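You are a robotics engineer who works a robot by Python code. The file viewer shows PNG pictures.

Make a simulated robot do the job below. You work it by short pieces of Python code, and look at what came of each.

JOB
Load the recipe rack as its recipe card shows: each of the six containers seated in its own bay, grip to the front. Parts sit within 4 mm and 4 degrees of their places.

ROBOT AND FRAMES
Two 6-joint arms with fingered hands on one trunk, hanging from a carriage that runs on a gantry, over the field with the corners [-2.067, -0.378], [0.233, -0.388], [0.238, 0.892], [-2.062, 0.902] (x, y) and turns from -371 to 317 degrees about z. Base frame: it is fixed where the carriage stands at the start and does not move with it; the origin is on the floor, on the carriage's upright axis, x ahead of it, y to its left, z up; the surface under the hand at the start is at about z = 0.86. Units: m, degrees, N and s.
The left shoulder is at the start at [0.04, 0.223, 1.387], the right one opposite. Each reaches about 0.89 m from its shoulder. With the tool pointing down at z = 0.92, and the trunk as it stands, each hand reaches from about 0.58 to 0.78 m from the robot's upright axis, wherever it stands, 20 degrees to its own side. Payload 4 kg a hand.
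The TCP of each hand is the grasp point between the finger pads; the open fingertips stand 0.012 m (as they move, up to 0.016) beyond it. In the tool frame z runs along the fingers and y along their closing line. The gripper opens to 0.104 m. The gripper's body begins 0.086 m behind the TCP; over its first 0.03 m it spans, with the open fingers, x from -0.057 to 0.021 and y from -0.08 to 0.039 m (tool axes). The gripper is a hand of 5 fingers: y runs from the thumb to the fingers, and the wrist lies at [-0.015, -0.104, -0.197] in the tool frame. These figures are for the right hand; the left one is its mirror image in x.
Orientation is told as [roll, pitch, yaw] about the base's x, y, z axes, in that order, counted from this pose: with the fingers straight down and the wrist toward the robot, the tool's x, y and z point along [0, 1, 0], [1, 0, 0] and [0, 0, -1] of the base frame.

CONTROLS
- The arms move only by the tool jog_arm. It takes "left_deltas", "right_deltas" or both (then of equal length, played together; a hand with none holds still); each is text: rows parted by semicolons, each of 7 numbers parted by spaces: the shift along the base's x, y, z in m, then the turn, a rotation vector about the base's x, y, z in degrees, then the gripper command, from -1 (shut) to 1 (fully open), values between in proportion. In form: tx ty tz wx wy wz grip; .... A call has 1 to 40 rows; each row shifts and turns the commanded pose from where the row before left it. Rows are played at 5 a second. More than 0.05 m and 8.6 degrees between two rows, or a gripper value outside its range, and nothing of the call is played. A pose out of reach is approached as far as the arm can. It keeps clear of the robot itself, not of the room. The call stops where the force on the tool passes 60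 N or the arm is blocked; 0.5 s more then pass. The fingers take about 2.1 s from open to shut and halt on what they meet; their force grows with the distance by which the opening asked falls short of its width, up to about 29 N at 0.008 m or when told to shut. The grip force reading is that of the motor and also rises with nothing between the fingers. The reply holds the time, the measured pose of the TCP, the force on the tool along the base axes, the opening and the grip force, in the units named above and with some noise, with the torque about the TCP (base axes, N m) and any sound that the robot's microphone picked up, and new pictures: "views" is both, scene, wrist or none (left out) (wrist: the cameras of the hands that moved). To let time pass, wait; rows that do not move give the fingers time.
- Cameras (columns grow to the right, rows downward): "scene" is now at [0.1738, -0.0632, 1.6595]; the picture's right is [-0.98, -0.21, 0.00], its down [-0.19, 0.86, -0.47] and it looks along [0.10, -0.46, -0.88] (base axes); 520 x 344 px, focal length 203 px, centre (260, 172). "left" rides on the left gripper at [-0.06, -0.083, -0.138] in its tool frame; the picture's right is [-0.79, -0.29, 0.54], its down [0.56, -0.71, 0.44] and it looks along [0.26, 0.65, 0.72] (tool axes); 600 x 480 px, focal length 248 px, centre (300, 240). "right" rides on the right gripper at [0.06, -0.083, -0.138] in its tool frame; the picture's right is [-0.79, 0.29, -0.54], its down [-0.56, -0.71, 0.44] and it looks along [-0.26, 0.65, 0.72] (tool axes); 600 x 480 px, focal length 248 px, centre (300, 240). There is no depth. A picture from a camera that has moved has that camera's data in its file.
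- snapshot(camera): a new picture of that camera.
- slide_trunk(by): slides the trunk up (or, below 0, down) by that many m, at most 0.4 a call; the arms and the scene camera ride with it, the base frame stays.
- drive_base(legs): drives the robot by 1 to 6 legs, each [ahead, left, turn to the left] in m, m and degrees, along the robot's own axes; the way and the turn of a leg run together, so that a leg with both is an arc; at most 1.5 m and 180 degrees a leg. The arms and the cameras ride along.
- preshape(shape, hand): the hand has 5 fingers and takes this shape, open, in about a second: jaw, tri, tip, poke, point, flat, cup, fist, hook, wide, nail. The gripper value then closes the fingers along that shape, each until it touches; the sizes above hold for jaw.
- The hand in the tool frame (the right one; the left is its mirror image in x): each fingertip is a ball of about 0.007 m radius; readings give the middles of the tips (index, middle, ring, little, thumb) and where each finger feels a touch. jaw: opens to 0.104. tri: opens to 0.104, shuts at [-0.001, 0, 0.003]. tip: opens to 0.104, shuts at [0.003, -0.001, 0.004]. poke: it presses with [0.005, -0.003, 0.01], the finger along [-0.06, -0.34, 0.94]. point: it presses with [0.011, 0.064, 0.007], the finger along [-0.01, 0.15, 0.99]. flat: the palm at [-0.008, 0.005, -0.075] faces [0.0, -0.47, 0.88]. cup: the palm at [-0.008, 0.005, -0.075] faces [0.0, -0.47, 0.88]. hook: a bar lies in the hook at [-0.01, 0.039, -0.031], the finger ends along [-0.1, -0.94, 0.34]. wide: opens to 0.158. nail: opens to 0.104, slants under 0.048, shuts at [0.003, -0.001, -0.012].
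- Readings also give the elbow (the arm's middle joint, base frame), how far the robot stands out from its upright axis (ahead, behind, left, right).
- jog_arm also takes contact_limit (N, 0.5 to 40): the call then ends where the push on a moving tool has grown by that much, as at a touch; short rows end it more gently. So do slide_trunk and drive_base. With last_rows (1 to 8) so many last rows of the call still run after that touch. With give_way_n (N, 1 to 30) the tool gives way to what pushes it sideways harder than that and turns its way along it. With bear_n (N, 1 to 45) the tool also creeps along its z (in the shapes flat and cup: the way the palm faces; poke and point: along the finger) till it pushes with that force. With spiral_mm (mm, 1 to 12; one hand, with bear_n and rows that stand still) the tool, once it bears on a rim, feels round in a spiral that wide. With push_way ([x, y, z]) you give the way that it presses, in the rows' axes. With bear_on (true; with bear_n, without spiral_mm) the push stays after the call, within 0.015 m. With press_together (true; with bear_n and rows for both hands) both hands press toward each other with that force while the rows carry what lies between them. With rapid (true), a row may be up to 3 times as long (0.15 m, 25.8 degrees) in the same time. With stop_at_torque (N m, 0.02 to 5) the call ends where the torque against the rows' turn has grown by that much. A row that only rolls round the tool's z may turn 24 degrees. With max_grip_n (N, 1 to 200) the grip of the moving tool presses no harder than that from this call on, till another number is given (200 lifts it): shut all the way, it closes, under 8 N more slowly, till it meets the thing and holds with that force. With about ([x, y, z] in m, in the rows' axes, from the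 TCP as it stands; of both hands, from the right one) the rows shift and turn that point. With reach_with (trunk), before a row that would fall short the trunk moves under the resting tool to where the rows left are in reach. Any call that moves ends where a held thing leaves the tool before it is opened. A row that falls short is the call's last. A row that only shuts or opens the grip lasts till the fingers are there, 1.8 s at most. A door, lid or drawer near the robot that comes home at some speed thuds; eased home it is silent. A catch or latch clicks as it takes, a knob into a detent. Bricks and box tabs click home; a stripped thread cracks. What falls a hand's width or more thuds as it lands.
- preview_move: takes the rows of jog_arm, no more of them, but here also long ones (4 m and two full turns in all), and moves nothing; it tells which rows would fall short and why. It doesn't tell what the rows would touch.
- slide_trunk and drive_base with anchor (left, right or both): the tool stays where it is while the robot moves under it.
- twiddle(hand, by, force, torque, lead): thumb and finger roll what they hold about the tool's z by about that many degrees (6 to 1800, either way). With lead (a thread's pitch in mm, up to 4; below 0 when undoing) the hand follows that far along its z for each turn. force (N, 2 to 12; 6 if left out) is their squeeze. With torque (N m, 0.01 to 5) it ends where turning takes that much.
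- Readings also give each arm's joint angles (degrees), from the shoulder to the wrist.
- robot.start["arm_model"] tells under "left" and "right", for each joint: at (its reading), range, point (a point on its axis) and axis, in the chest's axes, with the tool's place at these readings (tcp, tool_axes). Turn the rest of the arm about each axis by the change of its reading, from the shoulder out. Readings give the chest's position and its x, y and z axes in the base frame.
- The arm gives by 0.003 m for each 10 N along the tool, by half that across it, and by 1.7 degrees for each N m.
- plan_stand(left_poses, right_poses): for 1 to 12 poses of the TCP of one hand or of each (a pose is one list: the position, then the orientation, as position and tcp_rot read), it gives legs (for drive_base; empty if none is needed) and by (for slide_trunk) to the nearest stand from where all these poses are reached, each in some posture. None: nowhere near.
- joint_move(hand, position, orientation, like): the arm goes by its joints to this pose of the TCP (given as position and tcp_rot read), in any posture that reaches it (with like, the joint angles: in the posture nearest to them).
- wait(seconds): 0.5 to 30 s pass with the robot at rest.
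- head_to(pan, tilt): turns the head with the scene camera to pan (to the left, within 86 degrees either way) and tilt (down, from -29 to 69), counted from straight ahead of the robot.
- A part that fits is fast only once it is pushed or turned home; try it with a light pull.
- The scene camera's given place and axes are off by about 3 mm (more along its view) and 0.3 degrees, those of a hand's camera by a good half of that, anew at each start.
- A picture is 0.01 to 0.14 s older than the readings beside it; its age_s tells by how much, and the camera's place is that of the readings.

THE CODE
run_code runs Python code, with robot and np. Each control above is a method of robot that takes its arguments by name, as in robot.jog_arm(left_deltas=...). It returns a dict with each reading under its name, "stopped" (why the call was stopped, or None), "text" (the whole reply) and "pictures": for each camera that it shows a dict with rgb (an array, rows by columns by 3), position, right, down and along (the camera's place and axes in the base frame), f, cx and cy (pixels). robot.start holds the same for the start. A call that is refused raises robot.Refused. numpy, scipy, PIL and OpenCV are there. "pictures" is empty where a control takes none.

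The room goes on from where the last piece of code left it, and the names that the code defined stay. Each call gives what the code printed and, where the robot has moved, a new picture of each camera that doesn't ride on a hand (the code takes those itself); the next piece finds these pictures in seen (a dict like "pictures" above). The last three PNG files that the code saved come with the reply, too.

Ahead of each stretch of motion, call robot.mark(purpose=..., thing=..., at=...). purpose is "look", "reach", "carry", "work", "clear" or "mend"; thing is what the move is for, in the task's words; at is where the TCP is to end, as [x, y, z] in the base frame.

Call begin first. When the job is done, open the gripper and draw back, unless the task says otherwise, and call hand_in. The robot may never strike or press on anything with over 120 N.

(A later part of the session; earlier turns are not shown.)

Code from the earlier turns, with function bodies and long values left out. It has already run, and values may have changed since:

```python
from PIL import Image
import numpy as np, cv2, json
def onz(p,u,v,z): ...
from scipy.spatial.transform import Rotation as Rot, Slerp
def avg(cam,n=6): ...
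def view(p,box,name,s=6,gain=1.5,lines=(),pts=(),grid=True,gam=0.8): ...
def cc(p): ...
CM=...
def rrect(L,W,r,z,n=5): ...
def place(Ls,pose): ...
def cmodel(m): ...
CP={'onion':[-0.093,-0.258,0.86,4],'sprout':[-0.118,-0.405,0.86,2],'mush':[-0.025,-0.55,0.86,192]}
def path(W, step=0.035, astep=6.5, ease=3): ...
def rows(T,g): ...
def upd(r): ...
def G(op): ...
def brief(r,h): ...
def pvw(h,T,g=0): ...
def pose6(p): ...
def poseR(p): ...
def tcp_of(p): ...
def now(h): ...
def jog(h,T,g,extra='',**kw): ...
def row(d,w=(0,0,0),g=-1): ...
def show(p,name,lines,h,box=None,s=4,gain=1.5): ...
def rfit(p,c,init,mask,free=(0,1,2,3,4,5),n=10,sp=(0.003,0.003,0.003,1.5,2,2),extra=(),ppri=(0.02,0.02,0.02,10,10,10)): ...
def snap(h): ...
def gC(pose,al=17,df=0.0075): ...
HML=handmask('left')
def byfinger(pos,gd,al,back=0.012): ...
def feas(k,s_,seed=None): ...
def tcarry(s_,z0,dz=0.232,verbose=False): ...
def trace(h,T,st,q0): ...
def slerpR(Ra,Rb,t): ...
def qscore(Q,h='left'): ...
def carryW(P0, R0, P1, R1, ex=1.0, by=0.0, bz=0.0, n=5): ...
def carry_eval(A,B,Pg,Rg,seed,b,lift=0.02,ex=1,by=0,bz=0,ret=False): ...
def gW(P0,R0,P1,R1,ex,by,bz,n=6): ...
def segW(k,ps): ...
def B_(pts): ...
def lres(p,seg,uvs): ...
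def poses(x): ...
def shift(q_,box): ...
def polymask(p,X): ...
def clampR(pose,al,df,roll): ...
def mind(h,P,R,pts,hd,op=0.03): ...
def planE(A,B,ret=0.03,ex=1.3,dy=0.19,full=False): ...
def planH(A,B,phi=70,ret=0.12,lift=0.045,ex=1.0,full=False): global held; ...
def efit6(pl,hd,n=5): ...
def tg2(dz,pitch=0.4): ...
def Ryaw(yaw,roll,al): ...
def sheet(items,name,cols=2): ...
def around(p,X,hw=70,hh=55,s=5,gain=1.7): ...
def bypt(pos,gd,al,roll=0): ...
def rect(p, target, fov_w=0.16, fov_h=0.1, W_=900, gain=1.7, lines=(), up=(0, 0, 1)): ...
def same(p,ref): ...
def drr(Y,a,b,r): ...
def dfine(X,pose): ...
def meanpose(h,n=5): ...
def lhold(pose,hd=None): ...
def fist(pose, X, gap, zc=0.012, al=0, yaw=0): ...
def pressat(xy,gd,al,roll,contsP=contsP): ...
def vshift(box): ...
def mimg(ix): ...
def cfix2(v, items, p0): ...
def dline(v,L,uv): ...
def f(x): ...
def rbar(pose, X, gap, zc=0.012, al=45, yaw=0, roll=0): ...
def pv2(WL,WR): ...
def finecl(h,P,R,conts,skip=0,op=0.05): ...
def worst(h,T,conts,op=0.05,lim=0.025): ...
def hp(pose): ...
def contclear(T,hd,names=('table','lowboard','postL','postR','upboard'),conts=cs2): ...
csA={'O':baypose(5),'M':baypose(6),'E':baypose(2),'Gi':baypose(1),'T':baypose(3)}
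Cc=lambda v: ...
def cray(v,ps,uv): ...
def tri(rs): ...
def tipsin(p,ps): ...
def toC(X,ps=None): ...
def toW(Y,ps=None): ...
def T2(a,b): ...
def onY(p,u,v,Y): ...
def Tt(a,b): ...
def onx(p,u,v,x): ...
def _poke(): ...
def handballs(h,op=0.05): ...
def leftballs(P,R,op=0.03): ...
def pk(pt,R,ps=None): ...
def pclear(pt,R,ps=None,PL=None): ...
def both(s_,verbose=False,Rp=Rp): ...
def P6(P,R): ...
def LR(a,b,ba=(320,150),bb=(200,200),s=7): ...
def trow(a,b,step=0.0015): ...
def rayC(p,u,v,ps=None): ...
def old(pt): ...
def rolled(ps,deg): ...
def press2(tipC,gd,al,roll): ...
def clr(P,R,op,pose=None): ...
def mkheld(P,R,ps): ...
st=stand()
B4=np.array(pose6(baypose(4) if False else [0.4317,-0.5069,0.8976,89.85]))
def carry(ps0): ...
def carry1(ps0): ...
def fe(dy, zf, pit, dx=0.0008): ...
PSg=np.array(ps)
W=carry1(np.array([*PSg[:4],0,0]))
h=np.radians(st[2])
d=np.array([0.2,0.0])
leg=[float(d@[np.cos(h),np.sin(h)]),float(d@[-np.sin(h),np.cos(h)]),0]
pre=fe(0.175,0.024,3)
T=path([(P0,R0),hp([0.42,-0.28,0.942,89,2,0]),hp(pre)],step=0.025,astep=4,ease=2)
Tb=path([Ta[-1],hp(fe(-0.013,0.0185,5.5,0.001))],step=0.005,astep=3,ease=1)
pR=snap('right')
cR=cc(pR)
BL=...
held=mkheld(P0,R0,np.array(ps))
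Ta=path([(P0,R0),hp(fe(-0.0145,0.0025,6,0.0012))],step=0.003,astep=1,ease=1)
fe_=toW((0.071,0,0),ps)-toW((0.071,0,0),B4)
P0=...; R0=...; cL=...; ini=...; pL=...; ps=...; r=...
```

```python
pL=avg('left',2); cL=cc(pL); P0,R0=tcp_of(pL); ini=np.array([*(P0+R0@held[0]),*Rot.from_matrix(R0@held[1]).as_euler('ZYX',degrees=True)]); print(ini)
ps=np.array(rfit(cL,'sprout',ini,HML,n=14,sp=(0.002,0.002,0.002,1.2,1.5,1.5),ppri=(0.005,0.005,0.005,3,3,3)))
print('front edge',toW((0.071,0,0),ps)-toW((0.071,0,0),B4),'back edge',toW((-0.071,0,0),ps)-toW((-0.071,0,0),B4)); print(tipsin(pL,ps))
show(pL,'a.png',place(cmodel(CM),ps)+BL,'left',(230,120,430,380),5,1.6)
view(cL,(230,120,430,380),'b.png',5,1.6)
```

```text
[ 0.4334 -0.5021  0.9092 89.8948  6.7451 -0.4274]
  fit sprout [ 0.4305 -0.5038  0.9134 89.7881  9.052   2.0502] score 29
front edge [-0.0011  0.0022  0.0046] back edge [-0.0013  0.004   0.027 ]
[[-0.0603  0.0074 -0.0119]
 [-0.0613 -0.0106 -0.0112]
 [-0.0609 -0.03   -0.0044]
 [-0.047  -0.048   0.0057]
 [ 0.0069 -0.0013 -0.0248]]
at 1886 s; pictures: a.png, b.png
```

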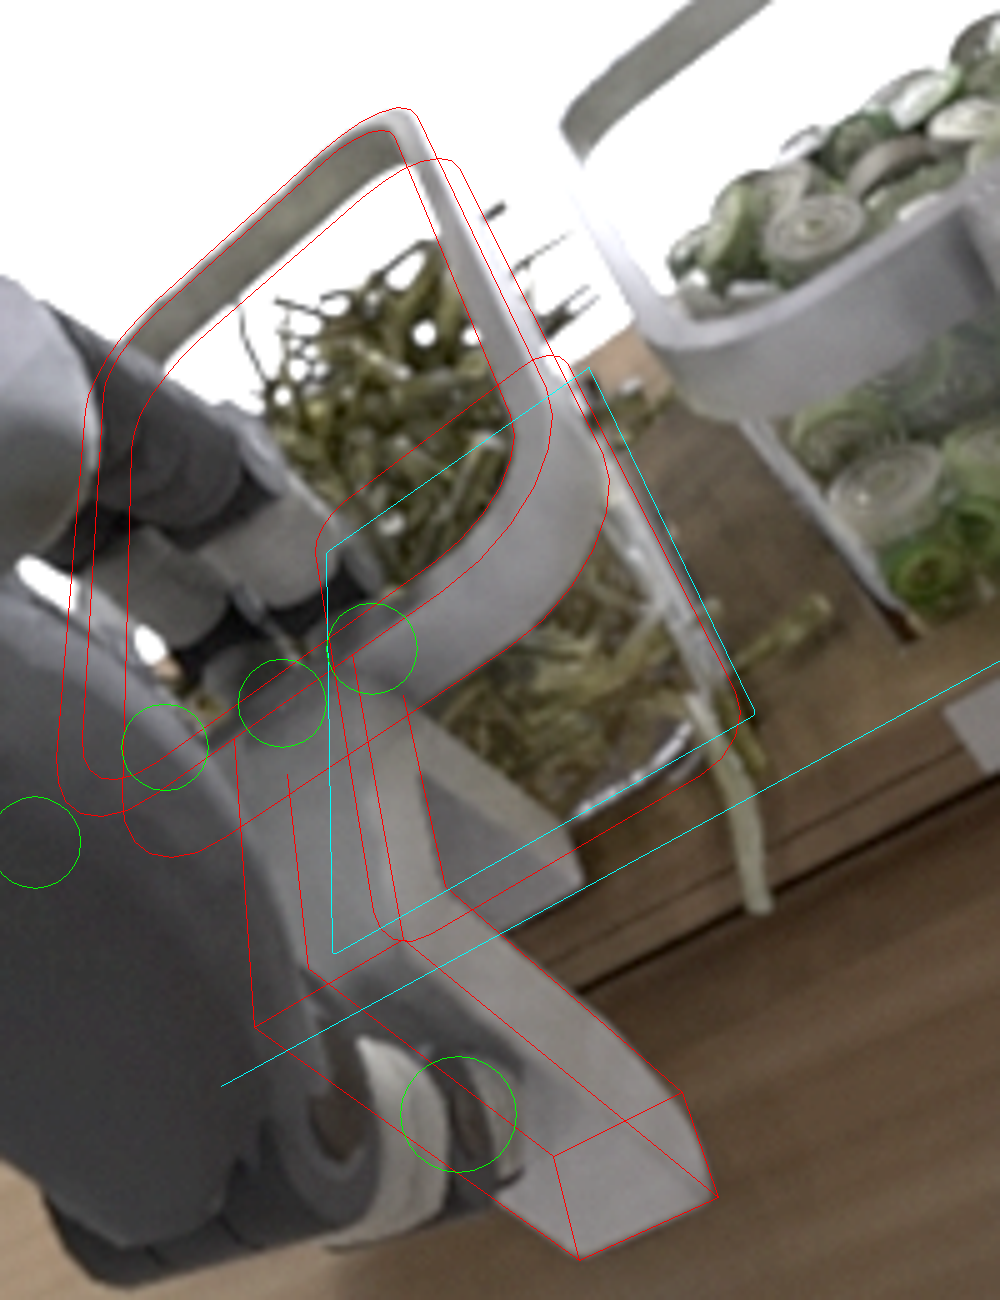

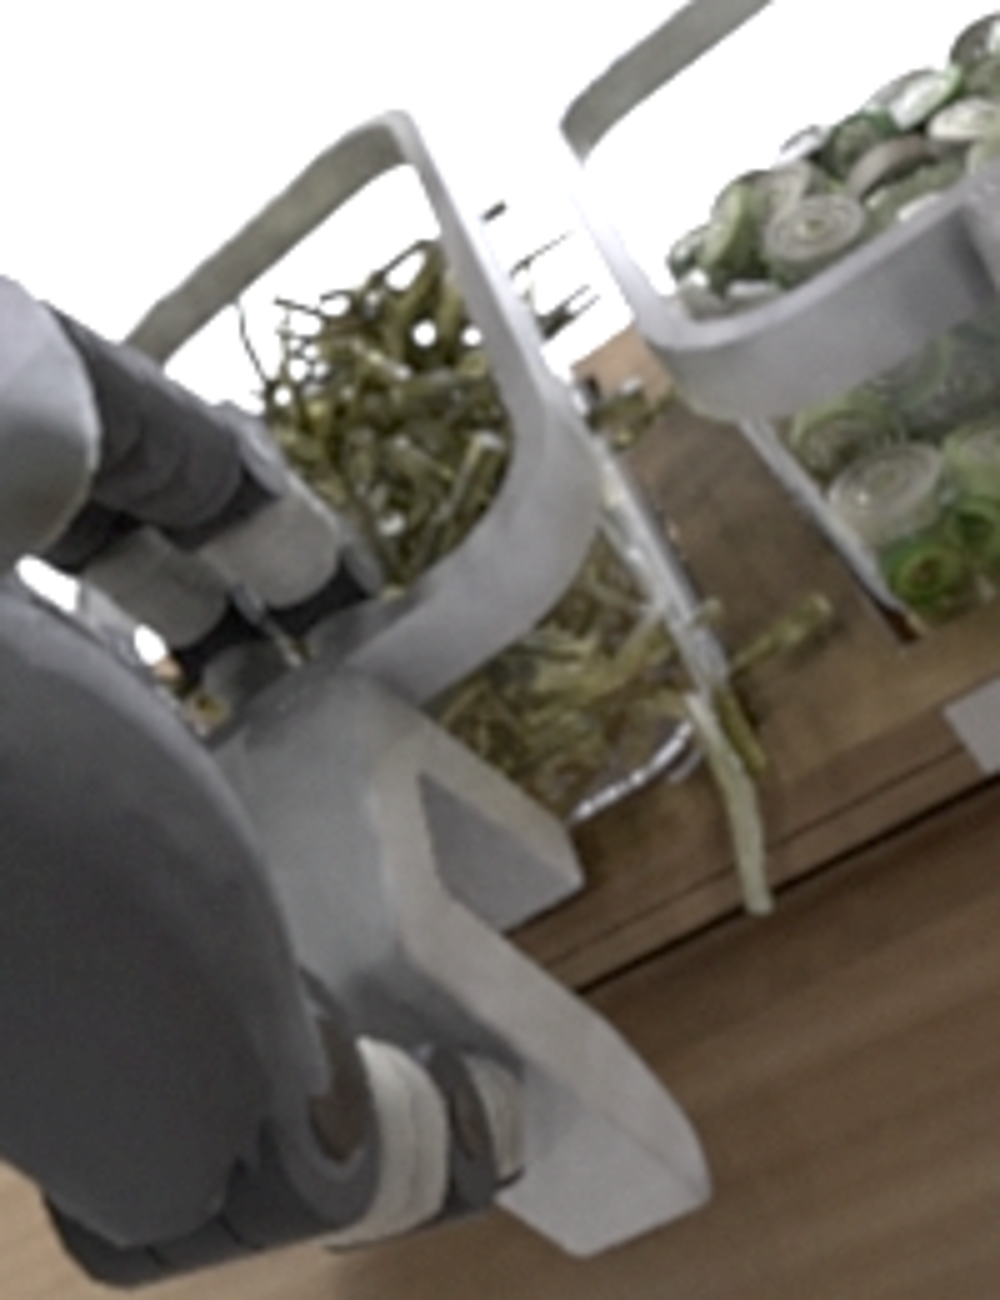

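```python
held=mkheld(P0,R0,ps)
end=fe(0.0,-0.0005,0.3,-0.0003)
mid=fe(0.001,0.003,4.5,-0.0003); mid[5]=1
T=path([(P0,R0),hp(mid),hp(end)],step=0.004,astep=1.2,ease=1); print(len(T),worst('left',T,csA,0.047,0.016))
r=upd(robot.jog_arm(left_deltas=rows(T,-1)+'; '+'; '.join([row((0,0,0))]*2),contact_limit=12)); brief(r,'left')
pL=snap('left'); cL=cc(pL); P0,R0=tcp_of(pL); ini=np.array([*(P0+R0@held[0]),*Rot.from_matrix(R0@held[1]).as_euler('ZYX',degrees=True)]); print(ini)
ps=np.array(rfit(cL,'sprout',ini,HML,n=12,sp=(0.002,0.002,0.002,1.2,1.5,1.5),ppri=(0.005,0.005,0.005,3,3,3)))
print('front edge',toW((0.071,0,0),ps)-toW((0.071,0,0),B4),'back edge',toW((-0.071,0,0),ps)-toW((-0.071,0,0),B4)); print(tipsin(pL,ps))
show(pL,'a.png',place(cmodel(CM),ps)+BL,'left',(230,120,430,380),5,1.6)
```

```text
10 {'postL': (0.0129, 19, 2)}
stopped None | t 1892.9 {'position': [0.4338, -0.405, 0.9594], 'tcp_rot': [3.4, -12.1, -86.8], 'contact_force': [4.1, 0.7, 3.9], 'mean force': [3.74, 0.07, 3.84], 'wrist_torque': [-0.05, 0.03, -0.03], 'opening': 0.0457, 'grip_force': 26.0, 'shape': 'jaw', 'fingertips': [[-0.0083, 0.0346, 0.0036], [0.01, 0.0348, 0.0037], [0.0294, 0.0386, -0.0008], [0.0489, 0.028, -0.0121], [0.004, -0.0321, 0.0027]], 'touch': [[-0.0084, 0.0292, 0.0036], [0.0102, 0.0316, 0.0036], [0.0297, 0.0335, -0.0003], None, [0.0023, -0.0281, 0.0037]], 'joint angles': [19.6, 13.1, 0.0, 72.3, 3.2, -43.8, 7.8], "joints allow a turn about the tool's z of": [80.0, -100.0]}
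["left joints allow a turn about the tool's z of: [80.0, -100.0]"]
[ 0.4336 -0.5058  0.8983 90.1929  0.2384  0.2654]
  fit sprout [ 0.4315 -0.5073  0.9011 90.179   1.8182  2.5083] score 32
front edge [-0.0006 -0.0005  0.0012] back edge [ 0.0002 -0.0004  0.0057]
[[-0.0605  0.0078 -0.013 ]
 [-0.0595 -0.0104 -0.0112]
 [-0.0613 -0.0293 -0.0041]
 [-0.0477 -0.0469  0.0071]
 [ 0.006  -0.0015 -0.0229]]
at 1894 s; pictures: scene, a.png
```

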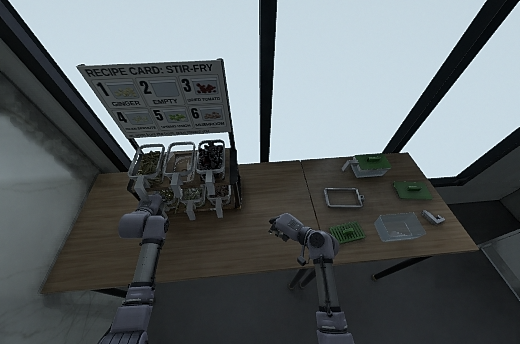

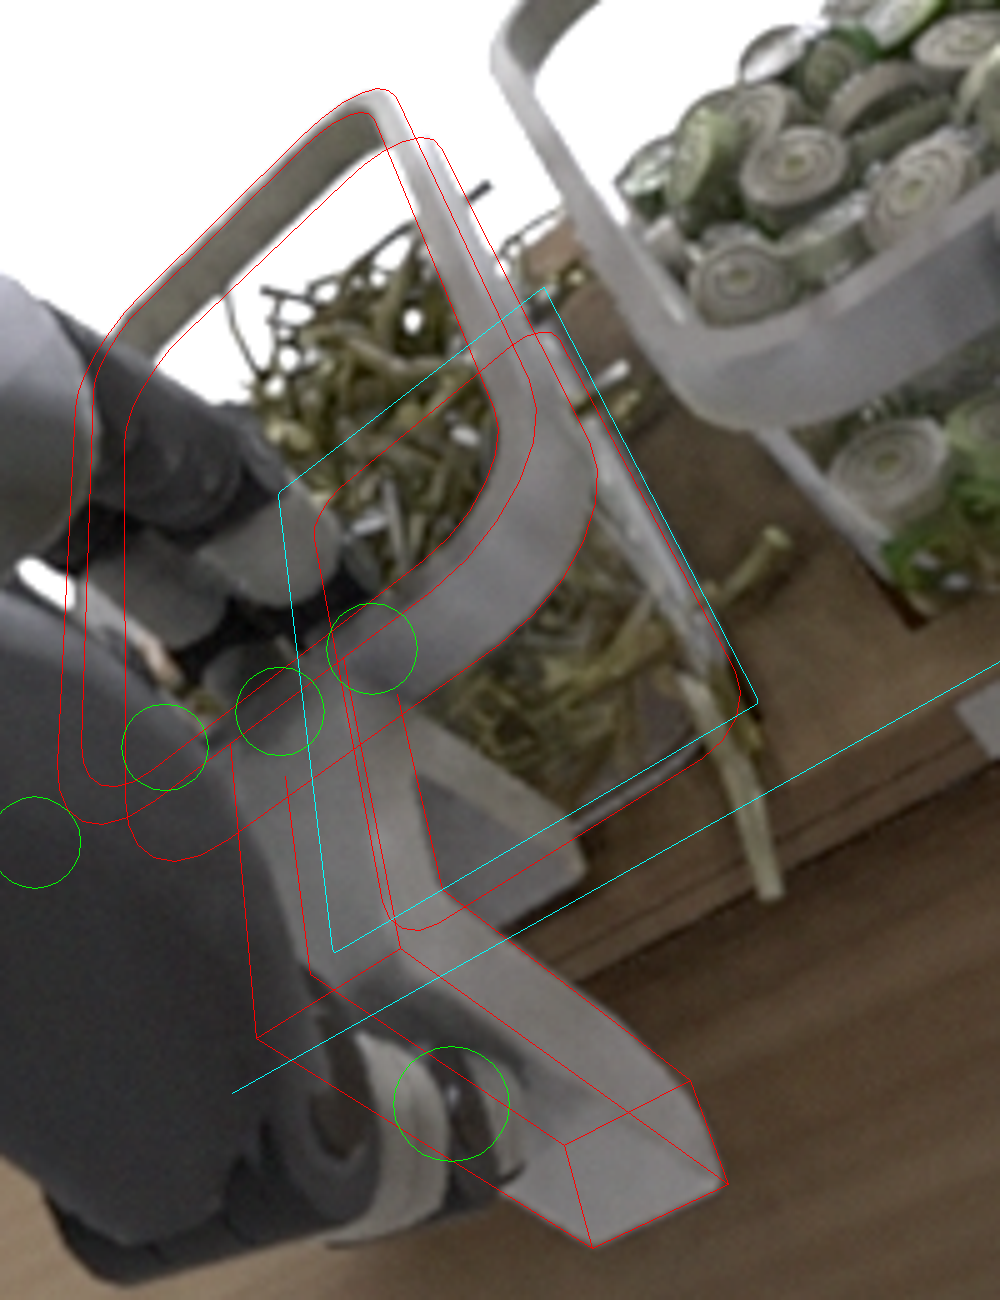

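```python
Pg4,Rg4,_=gC(B4,18,0.0075); P1=Pg4+[0.001,0.002,0.017]
robot.mark(purpose='clear',thing='bean sprouts container',at=[float(x) for x in P1])
T=path([(P0,R0),(P1,Rg4)],step=0.004,astep=2,ease=1); T=[T[0]]*5+T
g=[G(0.05),G(0.058),G(0.066),G(0.074),G(0.08)]+list(np.linspace(G(0.085),1,len(T)-6))
print(worst('left',T[5:],csA,0.09,0.016))
r=jog('left',T,g)
pL=avg('left',4); cL=cc(pL); P0,R0=tcp_of(pL)
ps=np.array(rfit(cL,'sprout',B4+[0,0,0.001,0,0,1],HML,n=14,sp=(0.002,0.002,0.002,1.2,1.5,1.5),ppri=(0.005,0.005,0.005,3,3,3)))
print('d',ps-B4); print([ (toW((x,y,0),ps)-toW((x,y,0),B4)).round(4) for x in (0.071,-0.071) for y in (0.042,-0.042)])
po=np.array(rfit(cL,'onion' if 'onion' in CP else 'sprout',pose6(csA['O']),HML,n=8,sp=(0.001,0.001,0.001,1,0.5,0.5),ppri=(0.005,0.005,0.005,3,3,3))); print(po-pose6(csA['O']))
show(pL,'a.png',place(cmodel(CM),ps)+BL+place(cmodel(CM),po),'left',(230,120,560,440),3,1.6)
view(cL,(230,160,450,400),'b.png',5,1.8)
```

```text
{'postL': (0.0111, 20, 5), 'Gihandle': (0.0097, 29, 5), 'upboard': (0.0137, 21, 5)}
stopped None | t 1899.3 {'position': [0.4314, -0.4002, 0.972], 'tcp_rot': [0.3, -17.4, -90.4], 'contact_force': [0.1, 0.3, 0.9], 'wrist_torque': [0.01, -0.02, 0.0], 'opening': 0.0966, 'grip_force': 0.1, 'shape': 'jaw', 'fingertips': [[-0.0105, 0.056, 0.0038], [0.0102, 0.0595, 0.0046], [0.0308, 0.0592, -0.0006], [0.0558, 0.0553, -0.0181], [0.0005, -0.0591, 0.003]], 'joint angles': [15.8, 16.2, 0.0, 77.7, 12.9, -39.5, 2.9], "joints allow a turn about the tool's z of": [90.0, -130.0]}
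["left joints allow a turn about the tool's z of: [90.0, -130.0]"]
  at [ 0.4307 -0.3982  0.9723] [  0.3153 -17.5976 -90.39  ] off [-0.0022  0.0019 -0.    ] [ 0.401  -0.3021 -0.1437]
  fit sprout [ 0.4325 -0.5038  0.9007 88.7427 -0.5881  4.0497] score 27
d [ 0.0008  0.0031  0.0031 -1.1073 -0.5881  4.0497]
[array([0.0023, 0.0039, 0.0068]), array([0.002 , 0.0023, 0.0009]), array([-0.0005,  0.0039,  0.0054]), array([-0.0007,  0.0023, -0.0006])]
  fit onion [ 0.3147 -0.5053  0.8977 88.8063 -0.2517  0.3401] score 69
[-0.0003  0.0013  0.0001 -1.0453 -0.2517  0.3401]
at 1902 s; pictures: scene, a.png, b.png
```

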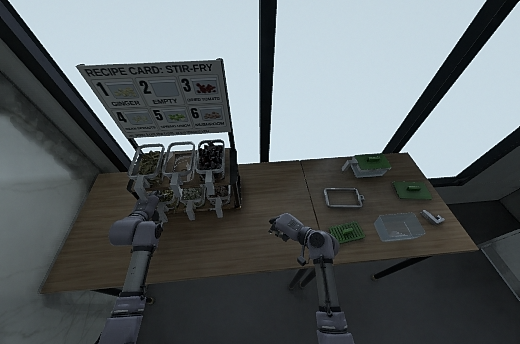

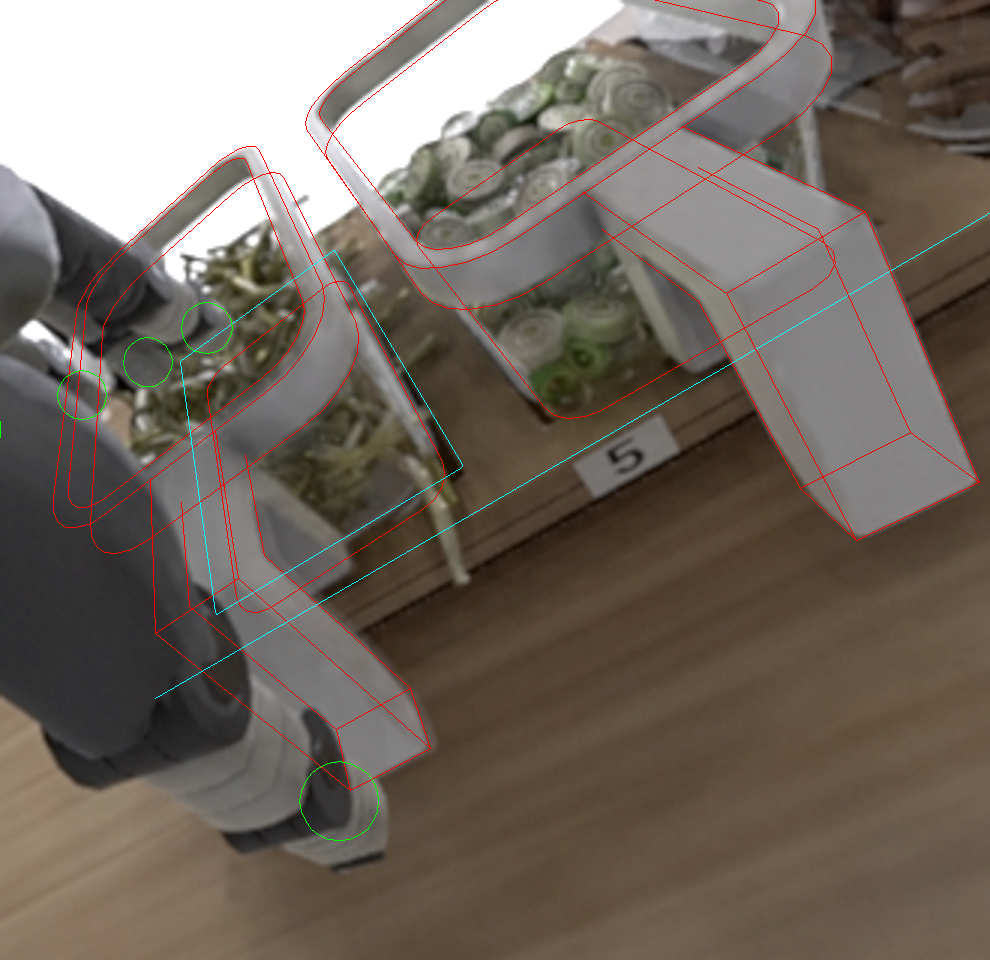

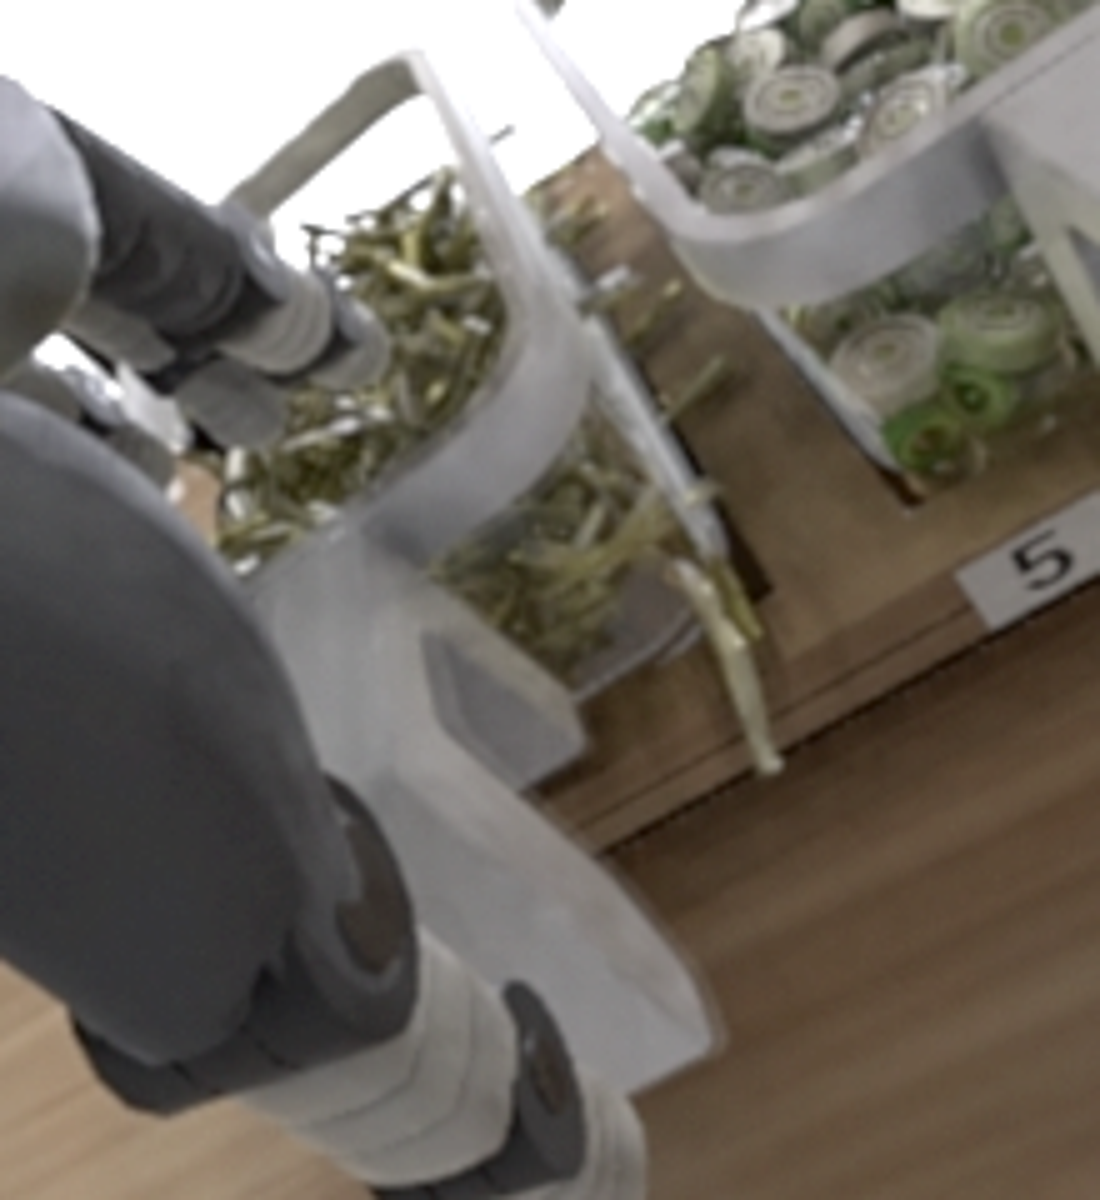

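```python
pics=[snap('left') for i in range(8)]
out=[]
for p_ in pics:
    c_=cc(p_)
    a=np.array(rfit(c_,'sprout',ps,HML,n=4,sp=(0.001,0.001,0.001,0.8,0.8,1),ppri=(0.005,0.005,0.005,3,3,3)))
    b=np.array(rfit(c_,'onion',po,HML,n=1,ppri=(0.005,0.005,0.005,3,3,3)))
    out.append(np.r_[(a-B4),(b-pose6(csA['O']))])
out=np.array(out); out[:,[0,1,2,6,7,8]]*=1000; print(out.round(1))
view(cc(pics[-1]),(230,160,450,400),'b.png',5,1.8)
pR=avg('right',2); view(cc(pR),(120,60,300,220),'a.png',6,1.6)
```

```text
fit sprout [ 0.4339 -0.5039  0.9001 90.0472 -0.1042  2.2704] score 26
  fit onion [ 0.3148 -0.5053  0.8977 88.8083 -0.2468  0.342 ] score 70
  fit sprout [ 0.434  -0.5044  0.9005 90.1336  0.0464  2.4226] score 25
  fit onion [ 0.3148 -0.5053  0.8977 88.8154 -0.2459  0.3483] score 70
  fit sprout [ 0.434  -0.5042  0.9004 89.7558  0.4144  1.9109] score 26
  fit onion [ 0.3148 -0.5053  0.8977 88.8102 -0.2589  0.3537] score 70
  fit sprout [ 0.4342 -0.5039  0.8997 89.7664 -0.6833  2.1851] score 26
  fit onion [ 0.3147 -0.5053  0.8977 88.7789 -0.2817  0.3444] score 71
  fit sprout [ 0.4334 -0.5042  0.9001 89.4709 -0.0125  2.2108] score 25
  fit onion [ 0.3147 -0.5053  0.8977 88.7949 -0.2703  0.3745] score 71
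  fit sprout [ 0.4339 -0.5043  0.9    90.0116 -0.7221  3.2601] score 25
  fit onion [ 0.3147 -0.5053  0.8977 88.8021 -0.2641  0.358 ] score 71
  fit sprout [ 0.434  -0.5047  0.9002 89.9797  0.0112  3.0314] score 26
  fit onion [ 0.3147 -0.5053  0.8977 88.7996 -0.2486  0.3371] score 70
  fit sprout [ 0.4338 -0.504   0.9    89.8284 -0.3498  2.4864] score 26
  fit onion [ 0.3147 -0.5053  0.8977 88.8018 -0.2625  0.3519] score 71
[[ 2.2  3.   2.5  0.2 -0.1  2.3 -0.3  1.3  0.2 -1.  -0.2  0.3]
 [ 2.3  2.5  2.9  0.3  0.   2.4 -0.3  1.3  0.2 -1.  -0.2  0.3]
 [ 2.3  2.7  2.8 -0.1  0.4  1.9 -0.3  1.3  0.2 -1.  -0.3  0.4]
 [ 2.5  3.   2.1 -0.1 -0.7  2.2 -0.4  1.3  0.1 -1.1 -0.3  0.3]
 [ 1.7  2.7  2.5 -0.4 -0.   2.2 -0.4  1.3  0.1 -1.1 -0.3  0.4]
 [ 2.2  2.6  2.4  0.2 -0.7  3.3 -0.3  1.3  0.1 -1.  -0.3  0.4]
 [ 2.3  2.2  2.6  0.1  0.   3.  -0.3  1.3  0.1 -1.1 -0.2  0.3]
 [ 2.1  2.9  2.4 -0.  -0.3  2.5 -0.3  1.3  0.1 -1.  -0.3  0.4]]
at 1916 s; pictures: b.png, a.png
```

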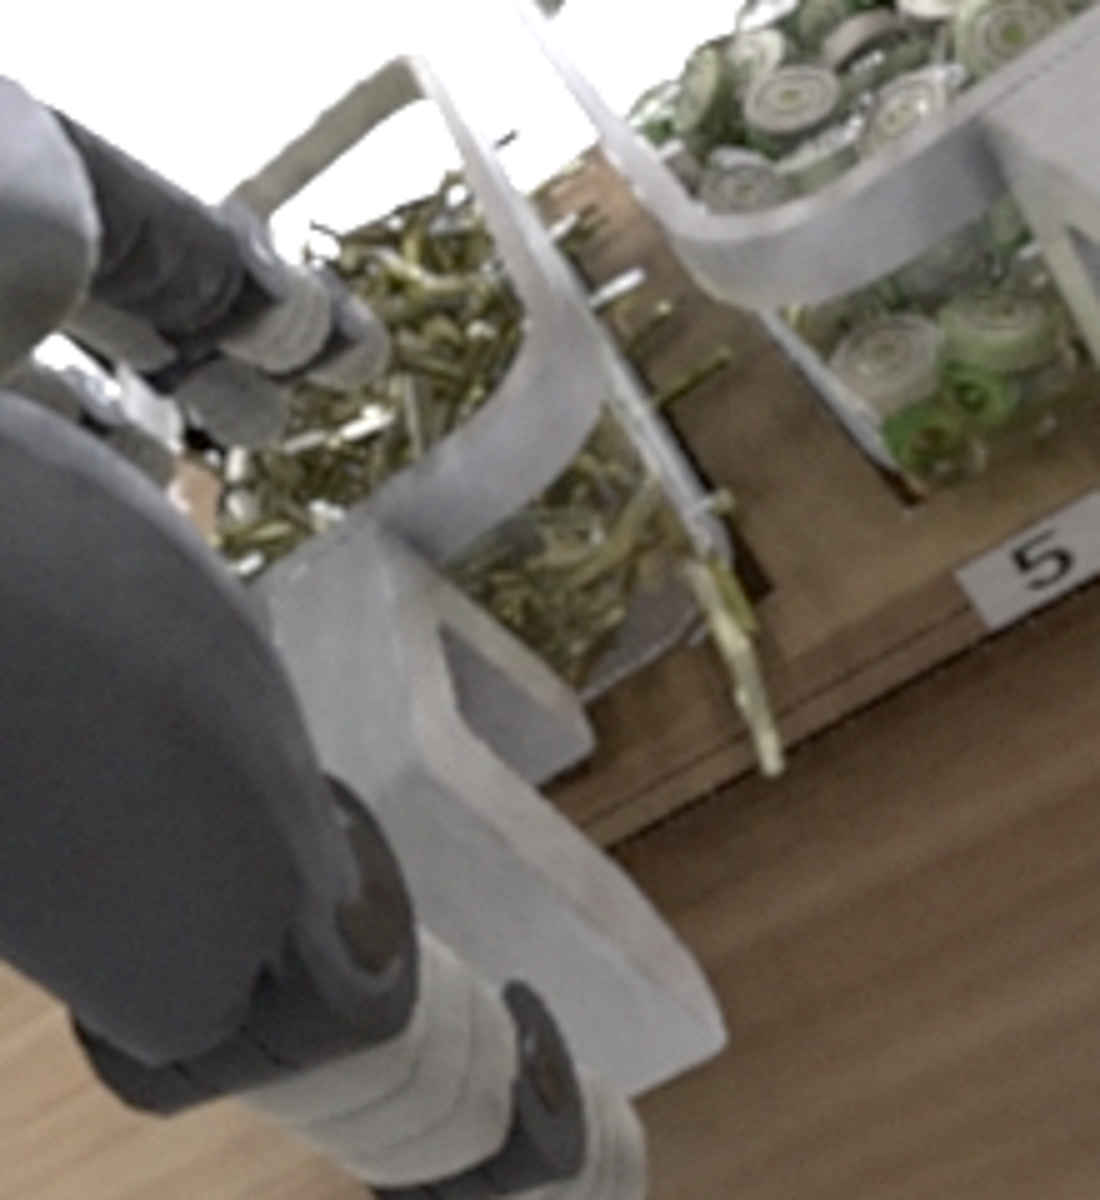

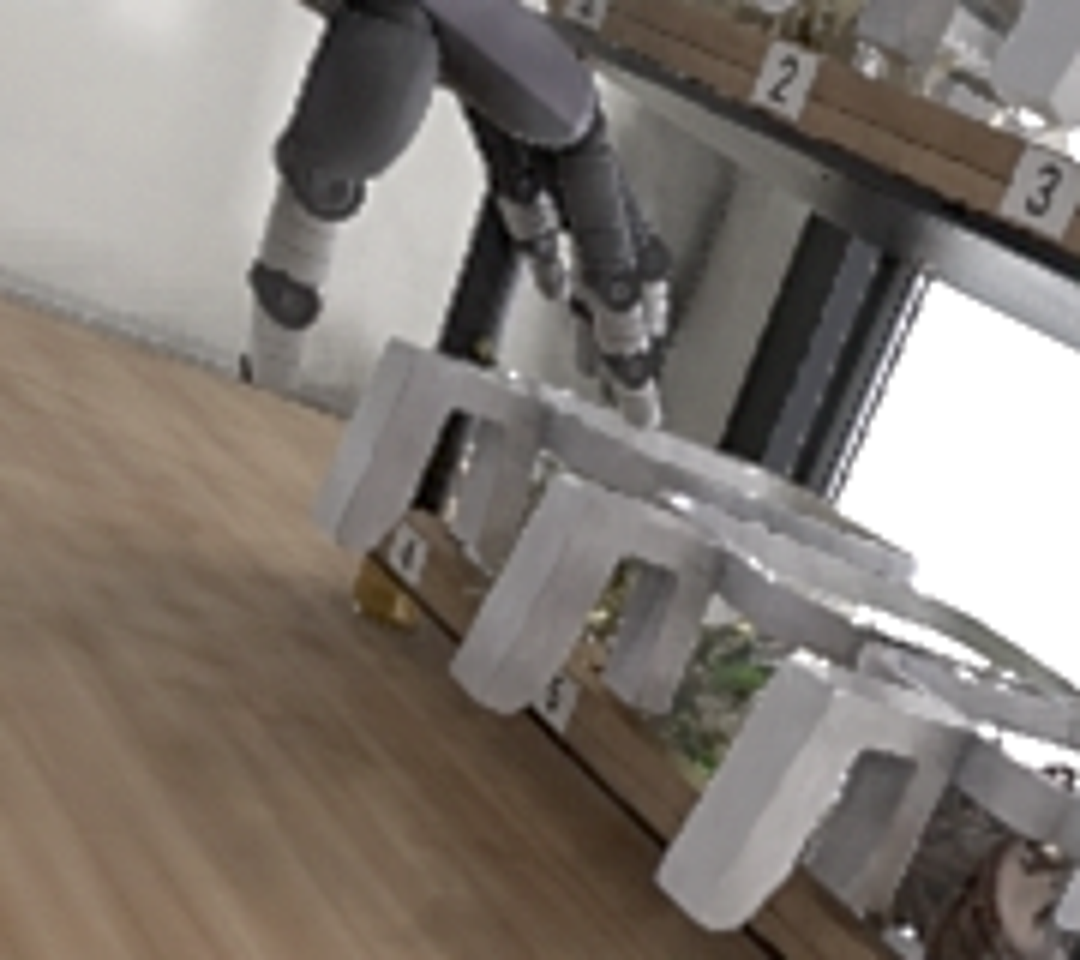

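```python
S4=np.mean([B4+np.r_[o[:3]/1000,o[3:6]] for o in out],0); print(S4)
c_=cc(pics[-1])
for n,(u,v) in dict(F3=(725,358),F3root=(662,403),M1=(668,312),bright=(638,275),back=(592,215),s=(728,498),F1=(750,630),N=(775,770)).items():
    print(n,[toC(onz(c_,230+u/5,160+v/5,z),S4).round(4) for z in (0.9123,0.92)])
pL=avg('left',3); v=rect(cc(pL),(0.385,-0.49,0.915),0.08,0.08,900,2.0); Image.fromarray(v['rgb']).save('a.png')
print(cc(pL)['position'])
# clearances for the shifted, rolled container in the clamp
def tilt(s,roll,zr=0.0,yaw=0,dy=0,pit=0):
    # right bottom edge s to the left of its seated place and zr over the floor
    ps=B4+[0,0,0,yaw,pit,roll]; e=toW((0,0.042,0),B4)+[s,dy,zr]; ps[:3]=e-poseR(ps)@np.array([0,0.042,0]); return ps
for al in (14,17):
    P_,R_,_=gC(B4,al,0.0075); hd=mkheld(P_,R_,B4)
    for a in [(0,0,0),(0.002,-8,0.004),(0.022,-9,0.004),(0.022,-11,0.0),(0.022,-11,0.0,3),(0.022,-13,0.002,3)]:
        w=tilt(*a); P,R=lhold(list(w),hd); print(al,a,clr(P,R,0.047),'cont-post %.4f'%min(contclear([(P,R)],hd,names=('postL',),conts={})['postL']),'onion %.4f'%min(contclear([(P,R)],hd,names=(),conts={'O':csA['O']})['O']))
```

```text
[ 0.4339 -0.5042  0.9001 89.8742 -0.175   2.4722]
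F3 [array([0.0166, 0.0628, 0.0094]), array([0.0263, 0.0631, 0.0171])]
F3root [array([0.0175, 0.0471, 0.0101]), array([0.0272, 0.0482, 0.0177])]
M1 [array([-0.0084,  0.0585,  0.0097]), array([0.0024, 0.059 , 0.0173])]
bright [array([-0.0279,  0.0575,  0.0098]), array([-0.0161,  0.0581,  0.0174])]
back [array([-0.0641,  0.0562,  0.0099]), array([-0.0507,  0.0569,  0.0176])]
s [array([0.0517, 0.0486, 0.0099]), array([0.0598, 0.0497, 0.0176])]
F1 [array([0.0811, 0.0405, 0.0102]), array([0.0878, 0.0419, 0.0178])]
N [array([0.1068, 0.0337, 0.0104]), array([0.1123, 0.0354, 0.018 ])]
[ 0.3712 -0.2776  1.0789]
14 (0, 0, 0) {'postL': (0.0108, 21)} cont-post 0.0201 onion 0.0129
14 (0.002, -8, 0.004) {'Gihandle': (0.0065, 35), 'upboard': (0.0105, 21)} cont-post 0.0269 onion 0.0050
14 (0.022, -9, 0.004) {'Gihandle': (0.0079, 32), 'upboard': (0.0093, 21), 'postL': (0.0065, 18)} cont-post 0.0072 onion 0.0235
14 (0.022, -11, 0.0) {'Gihandle': (0.0108, 32), 'upboard': (0.011, 21), 'postL': (0.0099, 18)} cont-post 0.0077 onion 0.0210
14 (0.022, -11, 0.0, 3) {'Gihandle': (0.009, 35), 'upboard': (0.0116, 21), 'postL': (0.014, 18)} cont-post 0.0116 onion 0.0179
14 (0.022, -13, 0.002, 3) {'Gihandle': (0.0035, 35), 'upboard': (0.0076, 21)} cont-post 0.0122 onion 0.0154
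17 (0, 0, 0) {'postL': (0.0121, 20)} cont-post 0.0201 onion 0.0129
17 (0.002, -8, 0.004) {'Gihandle': (0.0112, 35), 'upboard': (0.0133, 21)} cont-post 0.0269 onion 0.0050
17 (0.022, -9, 0.004) {'Gihandle': (0.0126, 32), 'upboard': (0.0121, 21), 'postL': (0.0064, 18)} cont-post 0.0072 onion 0.0235
17 (0.022, -11, 0.0) {'Gihandle': (0.0154, 32), 'upboard': (0.0137, 21), 'postL': (0.0097, 18)} cont-post 0.0077 onion 0.0210
17 (0.022, -11, 0.0, 3) {'Gihandle': (0.014, 35), 'upboard': (0.0148, 21), 'postL': (0.014, 18)} cont-post 0.0116 onion 0.0179
17 (0.022, -13, 0.002, 3) {'Gihandle': (0.0088, 35), 'upboard': (0.011, 21)} cont-post 0.0122 onion 0.0154
at 1921 s; pictures: a.png
```

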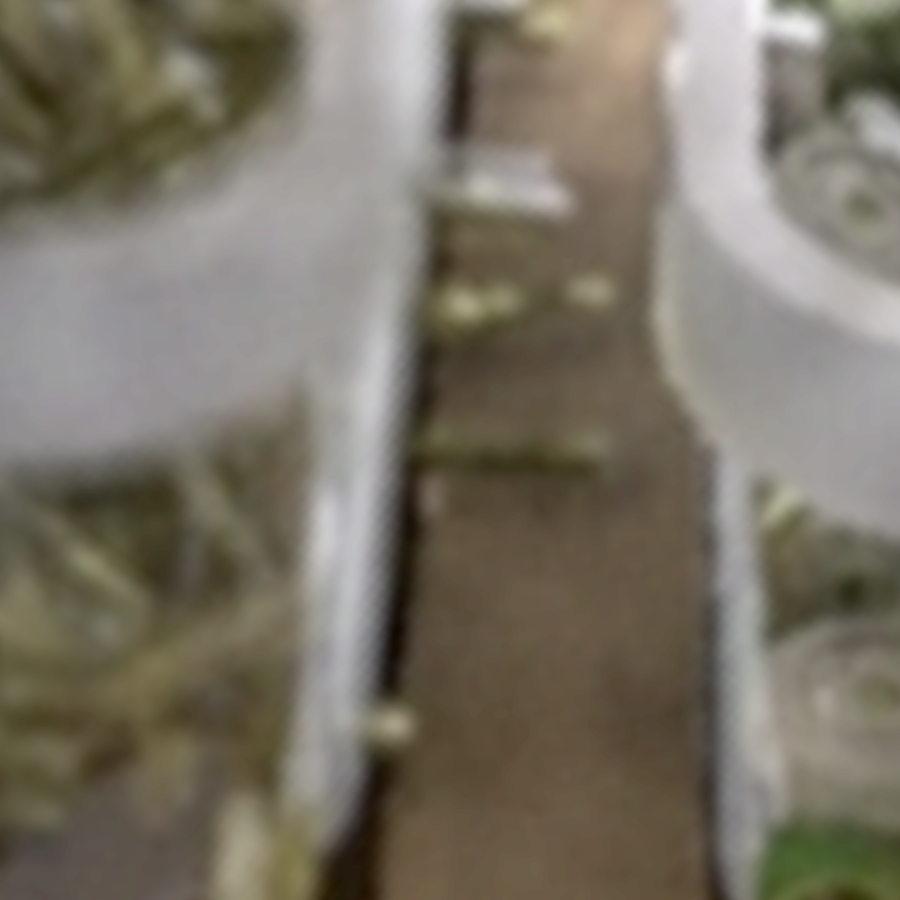

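```python
pL=snap('left'); cL=cc(pL)
a=np.array(rfit(cL,'sprout',S4,HML,n=4,sp=(0.001,0.001,0.001,0.8,0.8,1),ppri=(0.004,0.004,0.003,2,2,2)))
S=(a+S4)/2; P_,R_,_=gC(np.zeros(6),18,0.0075); Pg=S[:3]+poseR(S)@P_; Rg=poseR(S*[1,1,1,1,0,0.5])@R_
P0,R0=tcp_of(pL); print(Pg,Pg-P0)
robot.mark(purpose='mend',thing='bean sprouts container: tuck the sprouts in against the bay wall',at=[float(x) for x in Pg])
T=path([(P0,R0),(Pg,Rg)],step=0.005,astep=2,ease=1); n=len(T)-1
rs=rows(T,np.linspace(G(0.098),G(0.076),n))+'; '+'; '.join([row((0,0,0),g=G(0.07)),row((0,0,0)),row((0,0,0))])
r=upd(robot.jog_arm(left_deltas=rs,max_grip_n=26)); brief(r,'left')
pL=snap('left'); cL=cc(pL); P0,R0=tcp_of(pL)
ps=np.array(rfit(cL,'sprout',S,HML,n=10,sp=(0.0015,0.0015,0.001,1,1,1.2),ppri=(0.004,0.004,0.004,2,2,2)))
print(ps-B4); print(tipsin(pL,ps))
show(pL,'a.png',place(cmodel(CM),ps)+BL,'left',(230,120,430,380),5,1.6)
```

```text
fit sprout [ 0.4342 -0.5075  0.9006 90.1609  0.5842  2.3574] score 25
[ 0.4365 -0.4009  0.9577] [ 0.0058 -0.0025 -0.0147]
stopped None | t 1929.8 {'position': [0.438, -0.4013, 0.9554], 'tcp_rot': [-1.1, -17.7, -89.9], 'contact_force': [-1.2, -0.3, -1.2], 'mean force': [-0.16, 0.31, -0.01], 'wrist_torque': [0.16, 0.02, -0.04], 'opening': 0.05, 'grip_force': 25.9, 'shape': 'jaw', 'fingertips': [[-0.0087, 0.0353, 0.0043], [0.0101, 0.0365, 0.0042], [0.029, 0.0383, 0.001], [0.0489, 0.0303, -0.012], [0.0011, -0.0331, 0.0027]], 'touch': [[-0.0083, 0.0327, 0.0033], [0.0101, 0.0321, 0.0036], [0.0288, 0.0329, -0.0003], None, [0.0014, -0.0292, 0.0047]], 'joint angles': [16.4, 16.8, 0.0, 74.0, 16.1, -36.3, 1.3], "joints allow a turn about the tool's z of": [80.0, -120.0]}
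["left joints allow a turn about the tool's z of: [80.0, -120.0]"]
  fit sprout [ 0.4335 -0.5073  0.9026 89.5205  2.4465  0.7199] score 25
[ 0.0018 -0.0004  0.005  -0.3295  2.4465  0.7199]
[[-0.0593  0.0068 -0.0101]
 [-0.0604 -0.012  -0.0097]
 [-0.0612 -0.0309 -0.0062]
 [-0.05   -0.0508  0.0041]
 [ 0.0071 -0.0027 -0.0267]]
at 1931 s; pictures: scene, a.png
```

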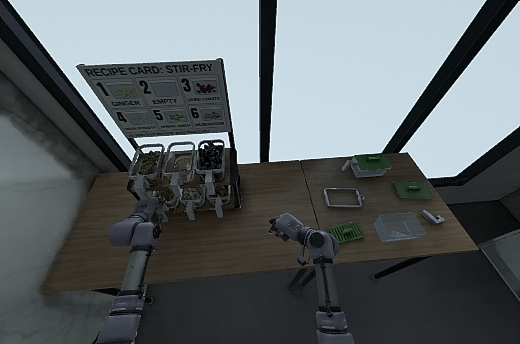

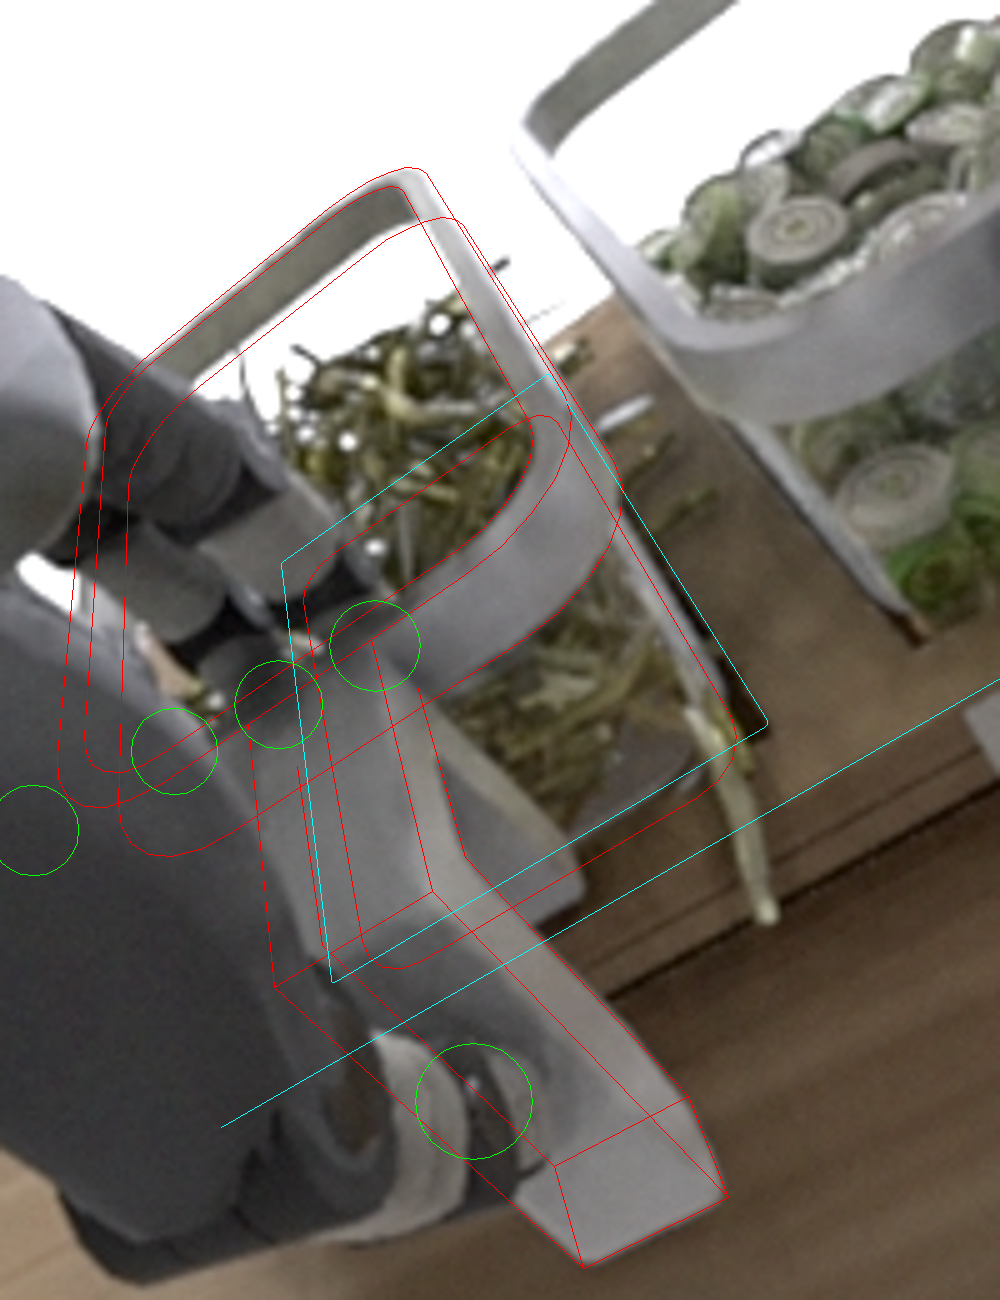

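```python
held=mkheld(P0,R0,ps)
Wc=[tilt(0.0015,-4,0.0105,0.5,0,0.5),tilt(0.012,-8.5,0.0075,1.5),tilt(0.023,-11,0.005,2),tilt(0.023,-11.5,0.0008,2,0,-0.3)]
T=path([(P0,R0)]+[hp(w) for w in Wc],step=0.004,astep=1.5,ease=1); print(len(T),worst('left',T,csA,0.047,0.016)); pvw('left',T,-1)
r=upd(robot.jog_arm(left_deltas=rows(T,-1),contact_limit=8)); brief(r,'left')
pL=snap('left'); cL=cc(pL); P0,R0=tcp_of(pL); ini=np.array([*(P0+R0@held[0]),*Rot.from_matrix(R0@held[1]).as_euler('ZYX',degrees=True)]); print(ini,Wc[-1])
ps=np.array(rfit(cL,'sprout',ini,HML,n=12,sp=(0.002,0.002,0.002,1.2,1.5,1.5),ppri=(0.005,0.005,0.005,3,3,3)))
def corners(ps): print('FR FL BR BL',[((toW((x,y,0),ps)-toW((x,y,0),B4))*1000).round(1) for x in (0.071,-0.071) for y in (0.042,-0.042)])
corners(ps); print(tipsin(pL,ps))
show(pL,'a.png',place(cmodel(CM),ps)+BL,'left',(230,120,430,380),5,1.6)
view(cL,(280,150,430,320),'b.png',7,2.2)
```

```text
13 {'postL': (0.0063, 20, 0), 'Gihandle': (0.0072, 32, 8), 'upboard': (0.0081, 21, 10)}
  PV: every row is in reach
stopped None | t 1933.9 {'position': [0.4403, -0.4038, 0.9658], 'tcp_rot': [11.2, -15.4, -90.8], 'contact_force': [0.2, 2.8, 0.4], 'wrist_torque': [-0.04, 0.05, -0.02], 'opening': 0.0482, 'grip_force': 26.5, 'shape': 'jaw', 'fingertips': [[-0.0088, 0.0355, 0.0044], [0.0103, 0.0361, 0.0045], [0.0286, 0.0376, 0.0011], [0.0489, 0.0303, -0.012], [-0.0002, -0.0339, 0.0034]], 'touch': [[-0.0093, 0.0312, 0.0032], [0.0099, 0.0306, 0.0028], [0.0288, 0.0323, -0.0002], None, [-0.0006, -0.0287, 0.0046]], 'joint angles': [18.1, 12.4, 0.0, 73.0, -3.7, -39.7, 5.9], "joints allow a turn about the tool's z of": [90.0, -110.0]}
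["left joints allow a turn about the tool's z of: [90.0, -110.0]"]
[  0.453   -0.5069   0.9078  91.7473   0.2597 -10.9014] [  0.4538  -0.5055   0.9068  91.85    -0.3    -11.5   ]
  fit sprout [ 0.4498 -0.5078  0.9093 91.3873  1.8074 -8.1509] score 28
FR FL BR BL [array([16.7, -2.3,  3.5]), array([15.8,  0.3, 15.4]), array([20.5, -2.2,  8. ]), array([19.6,  0.4, 19.9])]
[[-0.0605  0.0071 -0.0106]
 [-0.061  -0.0119 -0.0097]
 [-0.0616 -0.0301 -0.0052]
 [-0.0513 -0.0498  0.0066]
 [ 0.0072 -0.0018 -0.0258]]
at 1935 s; pictures: scene, a.png, b.png
```

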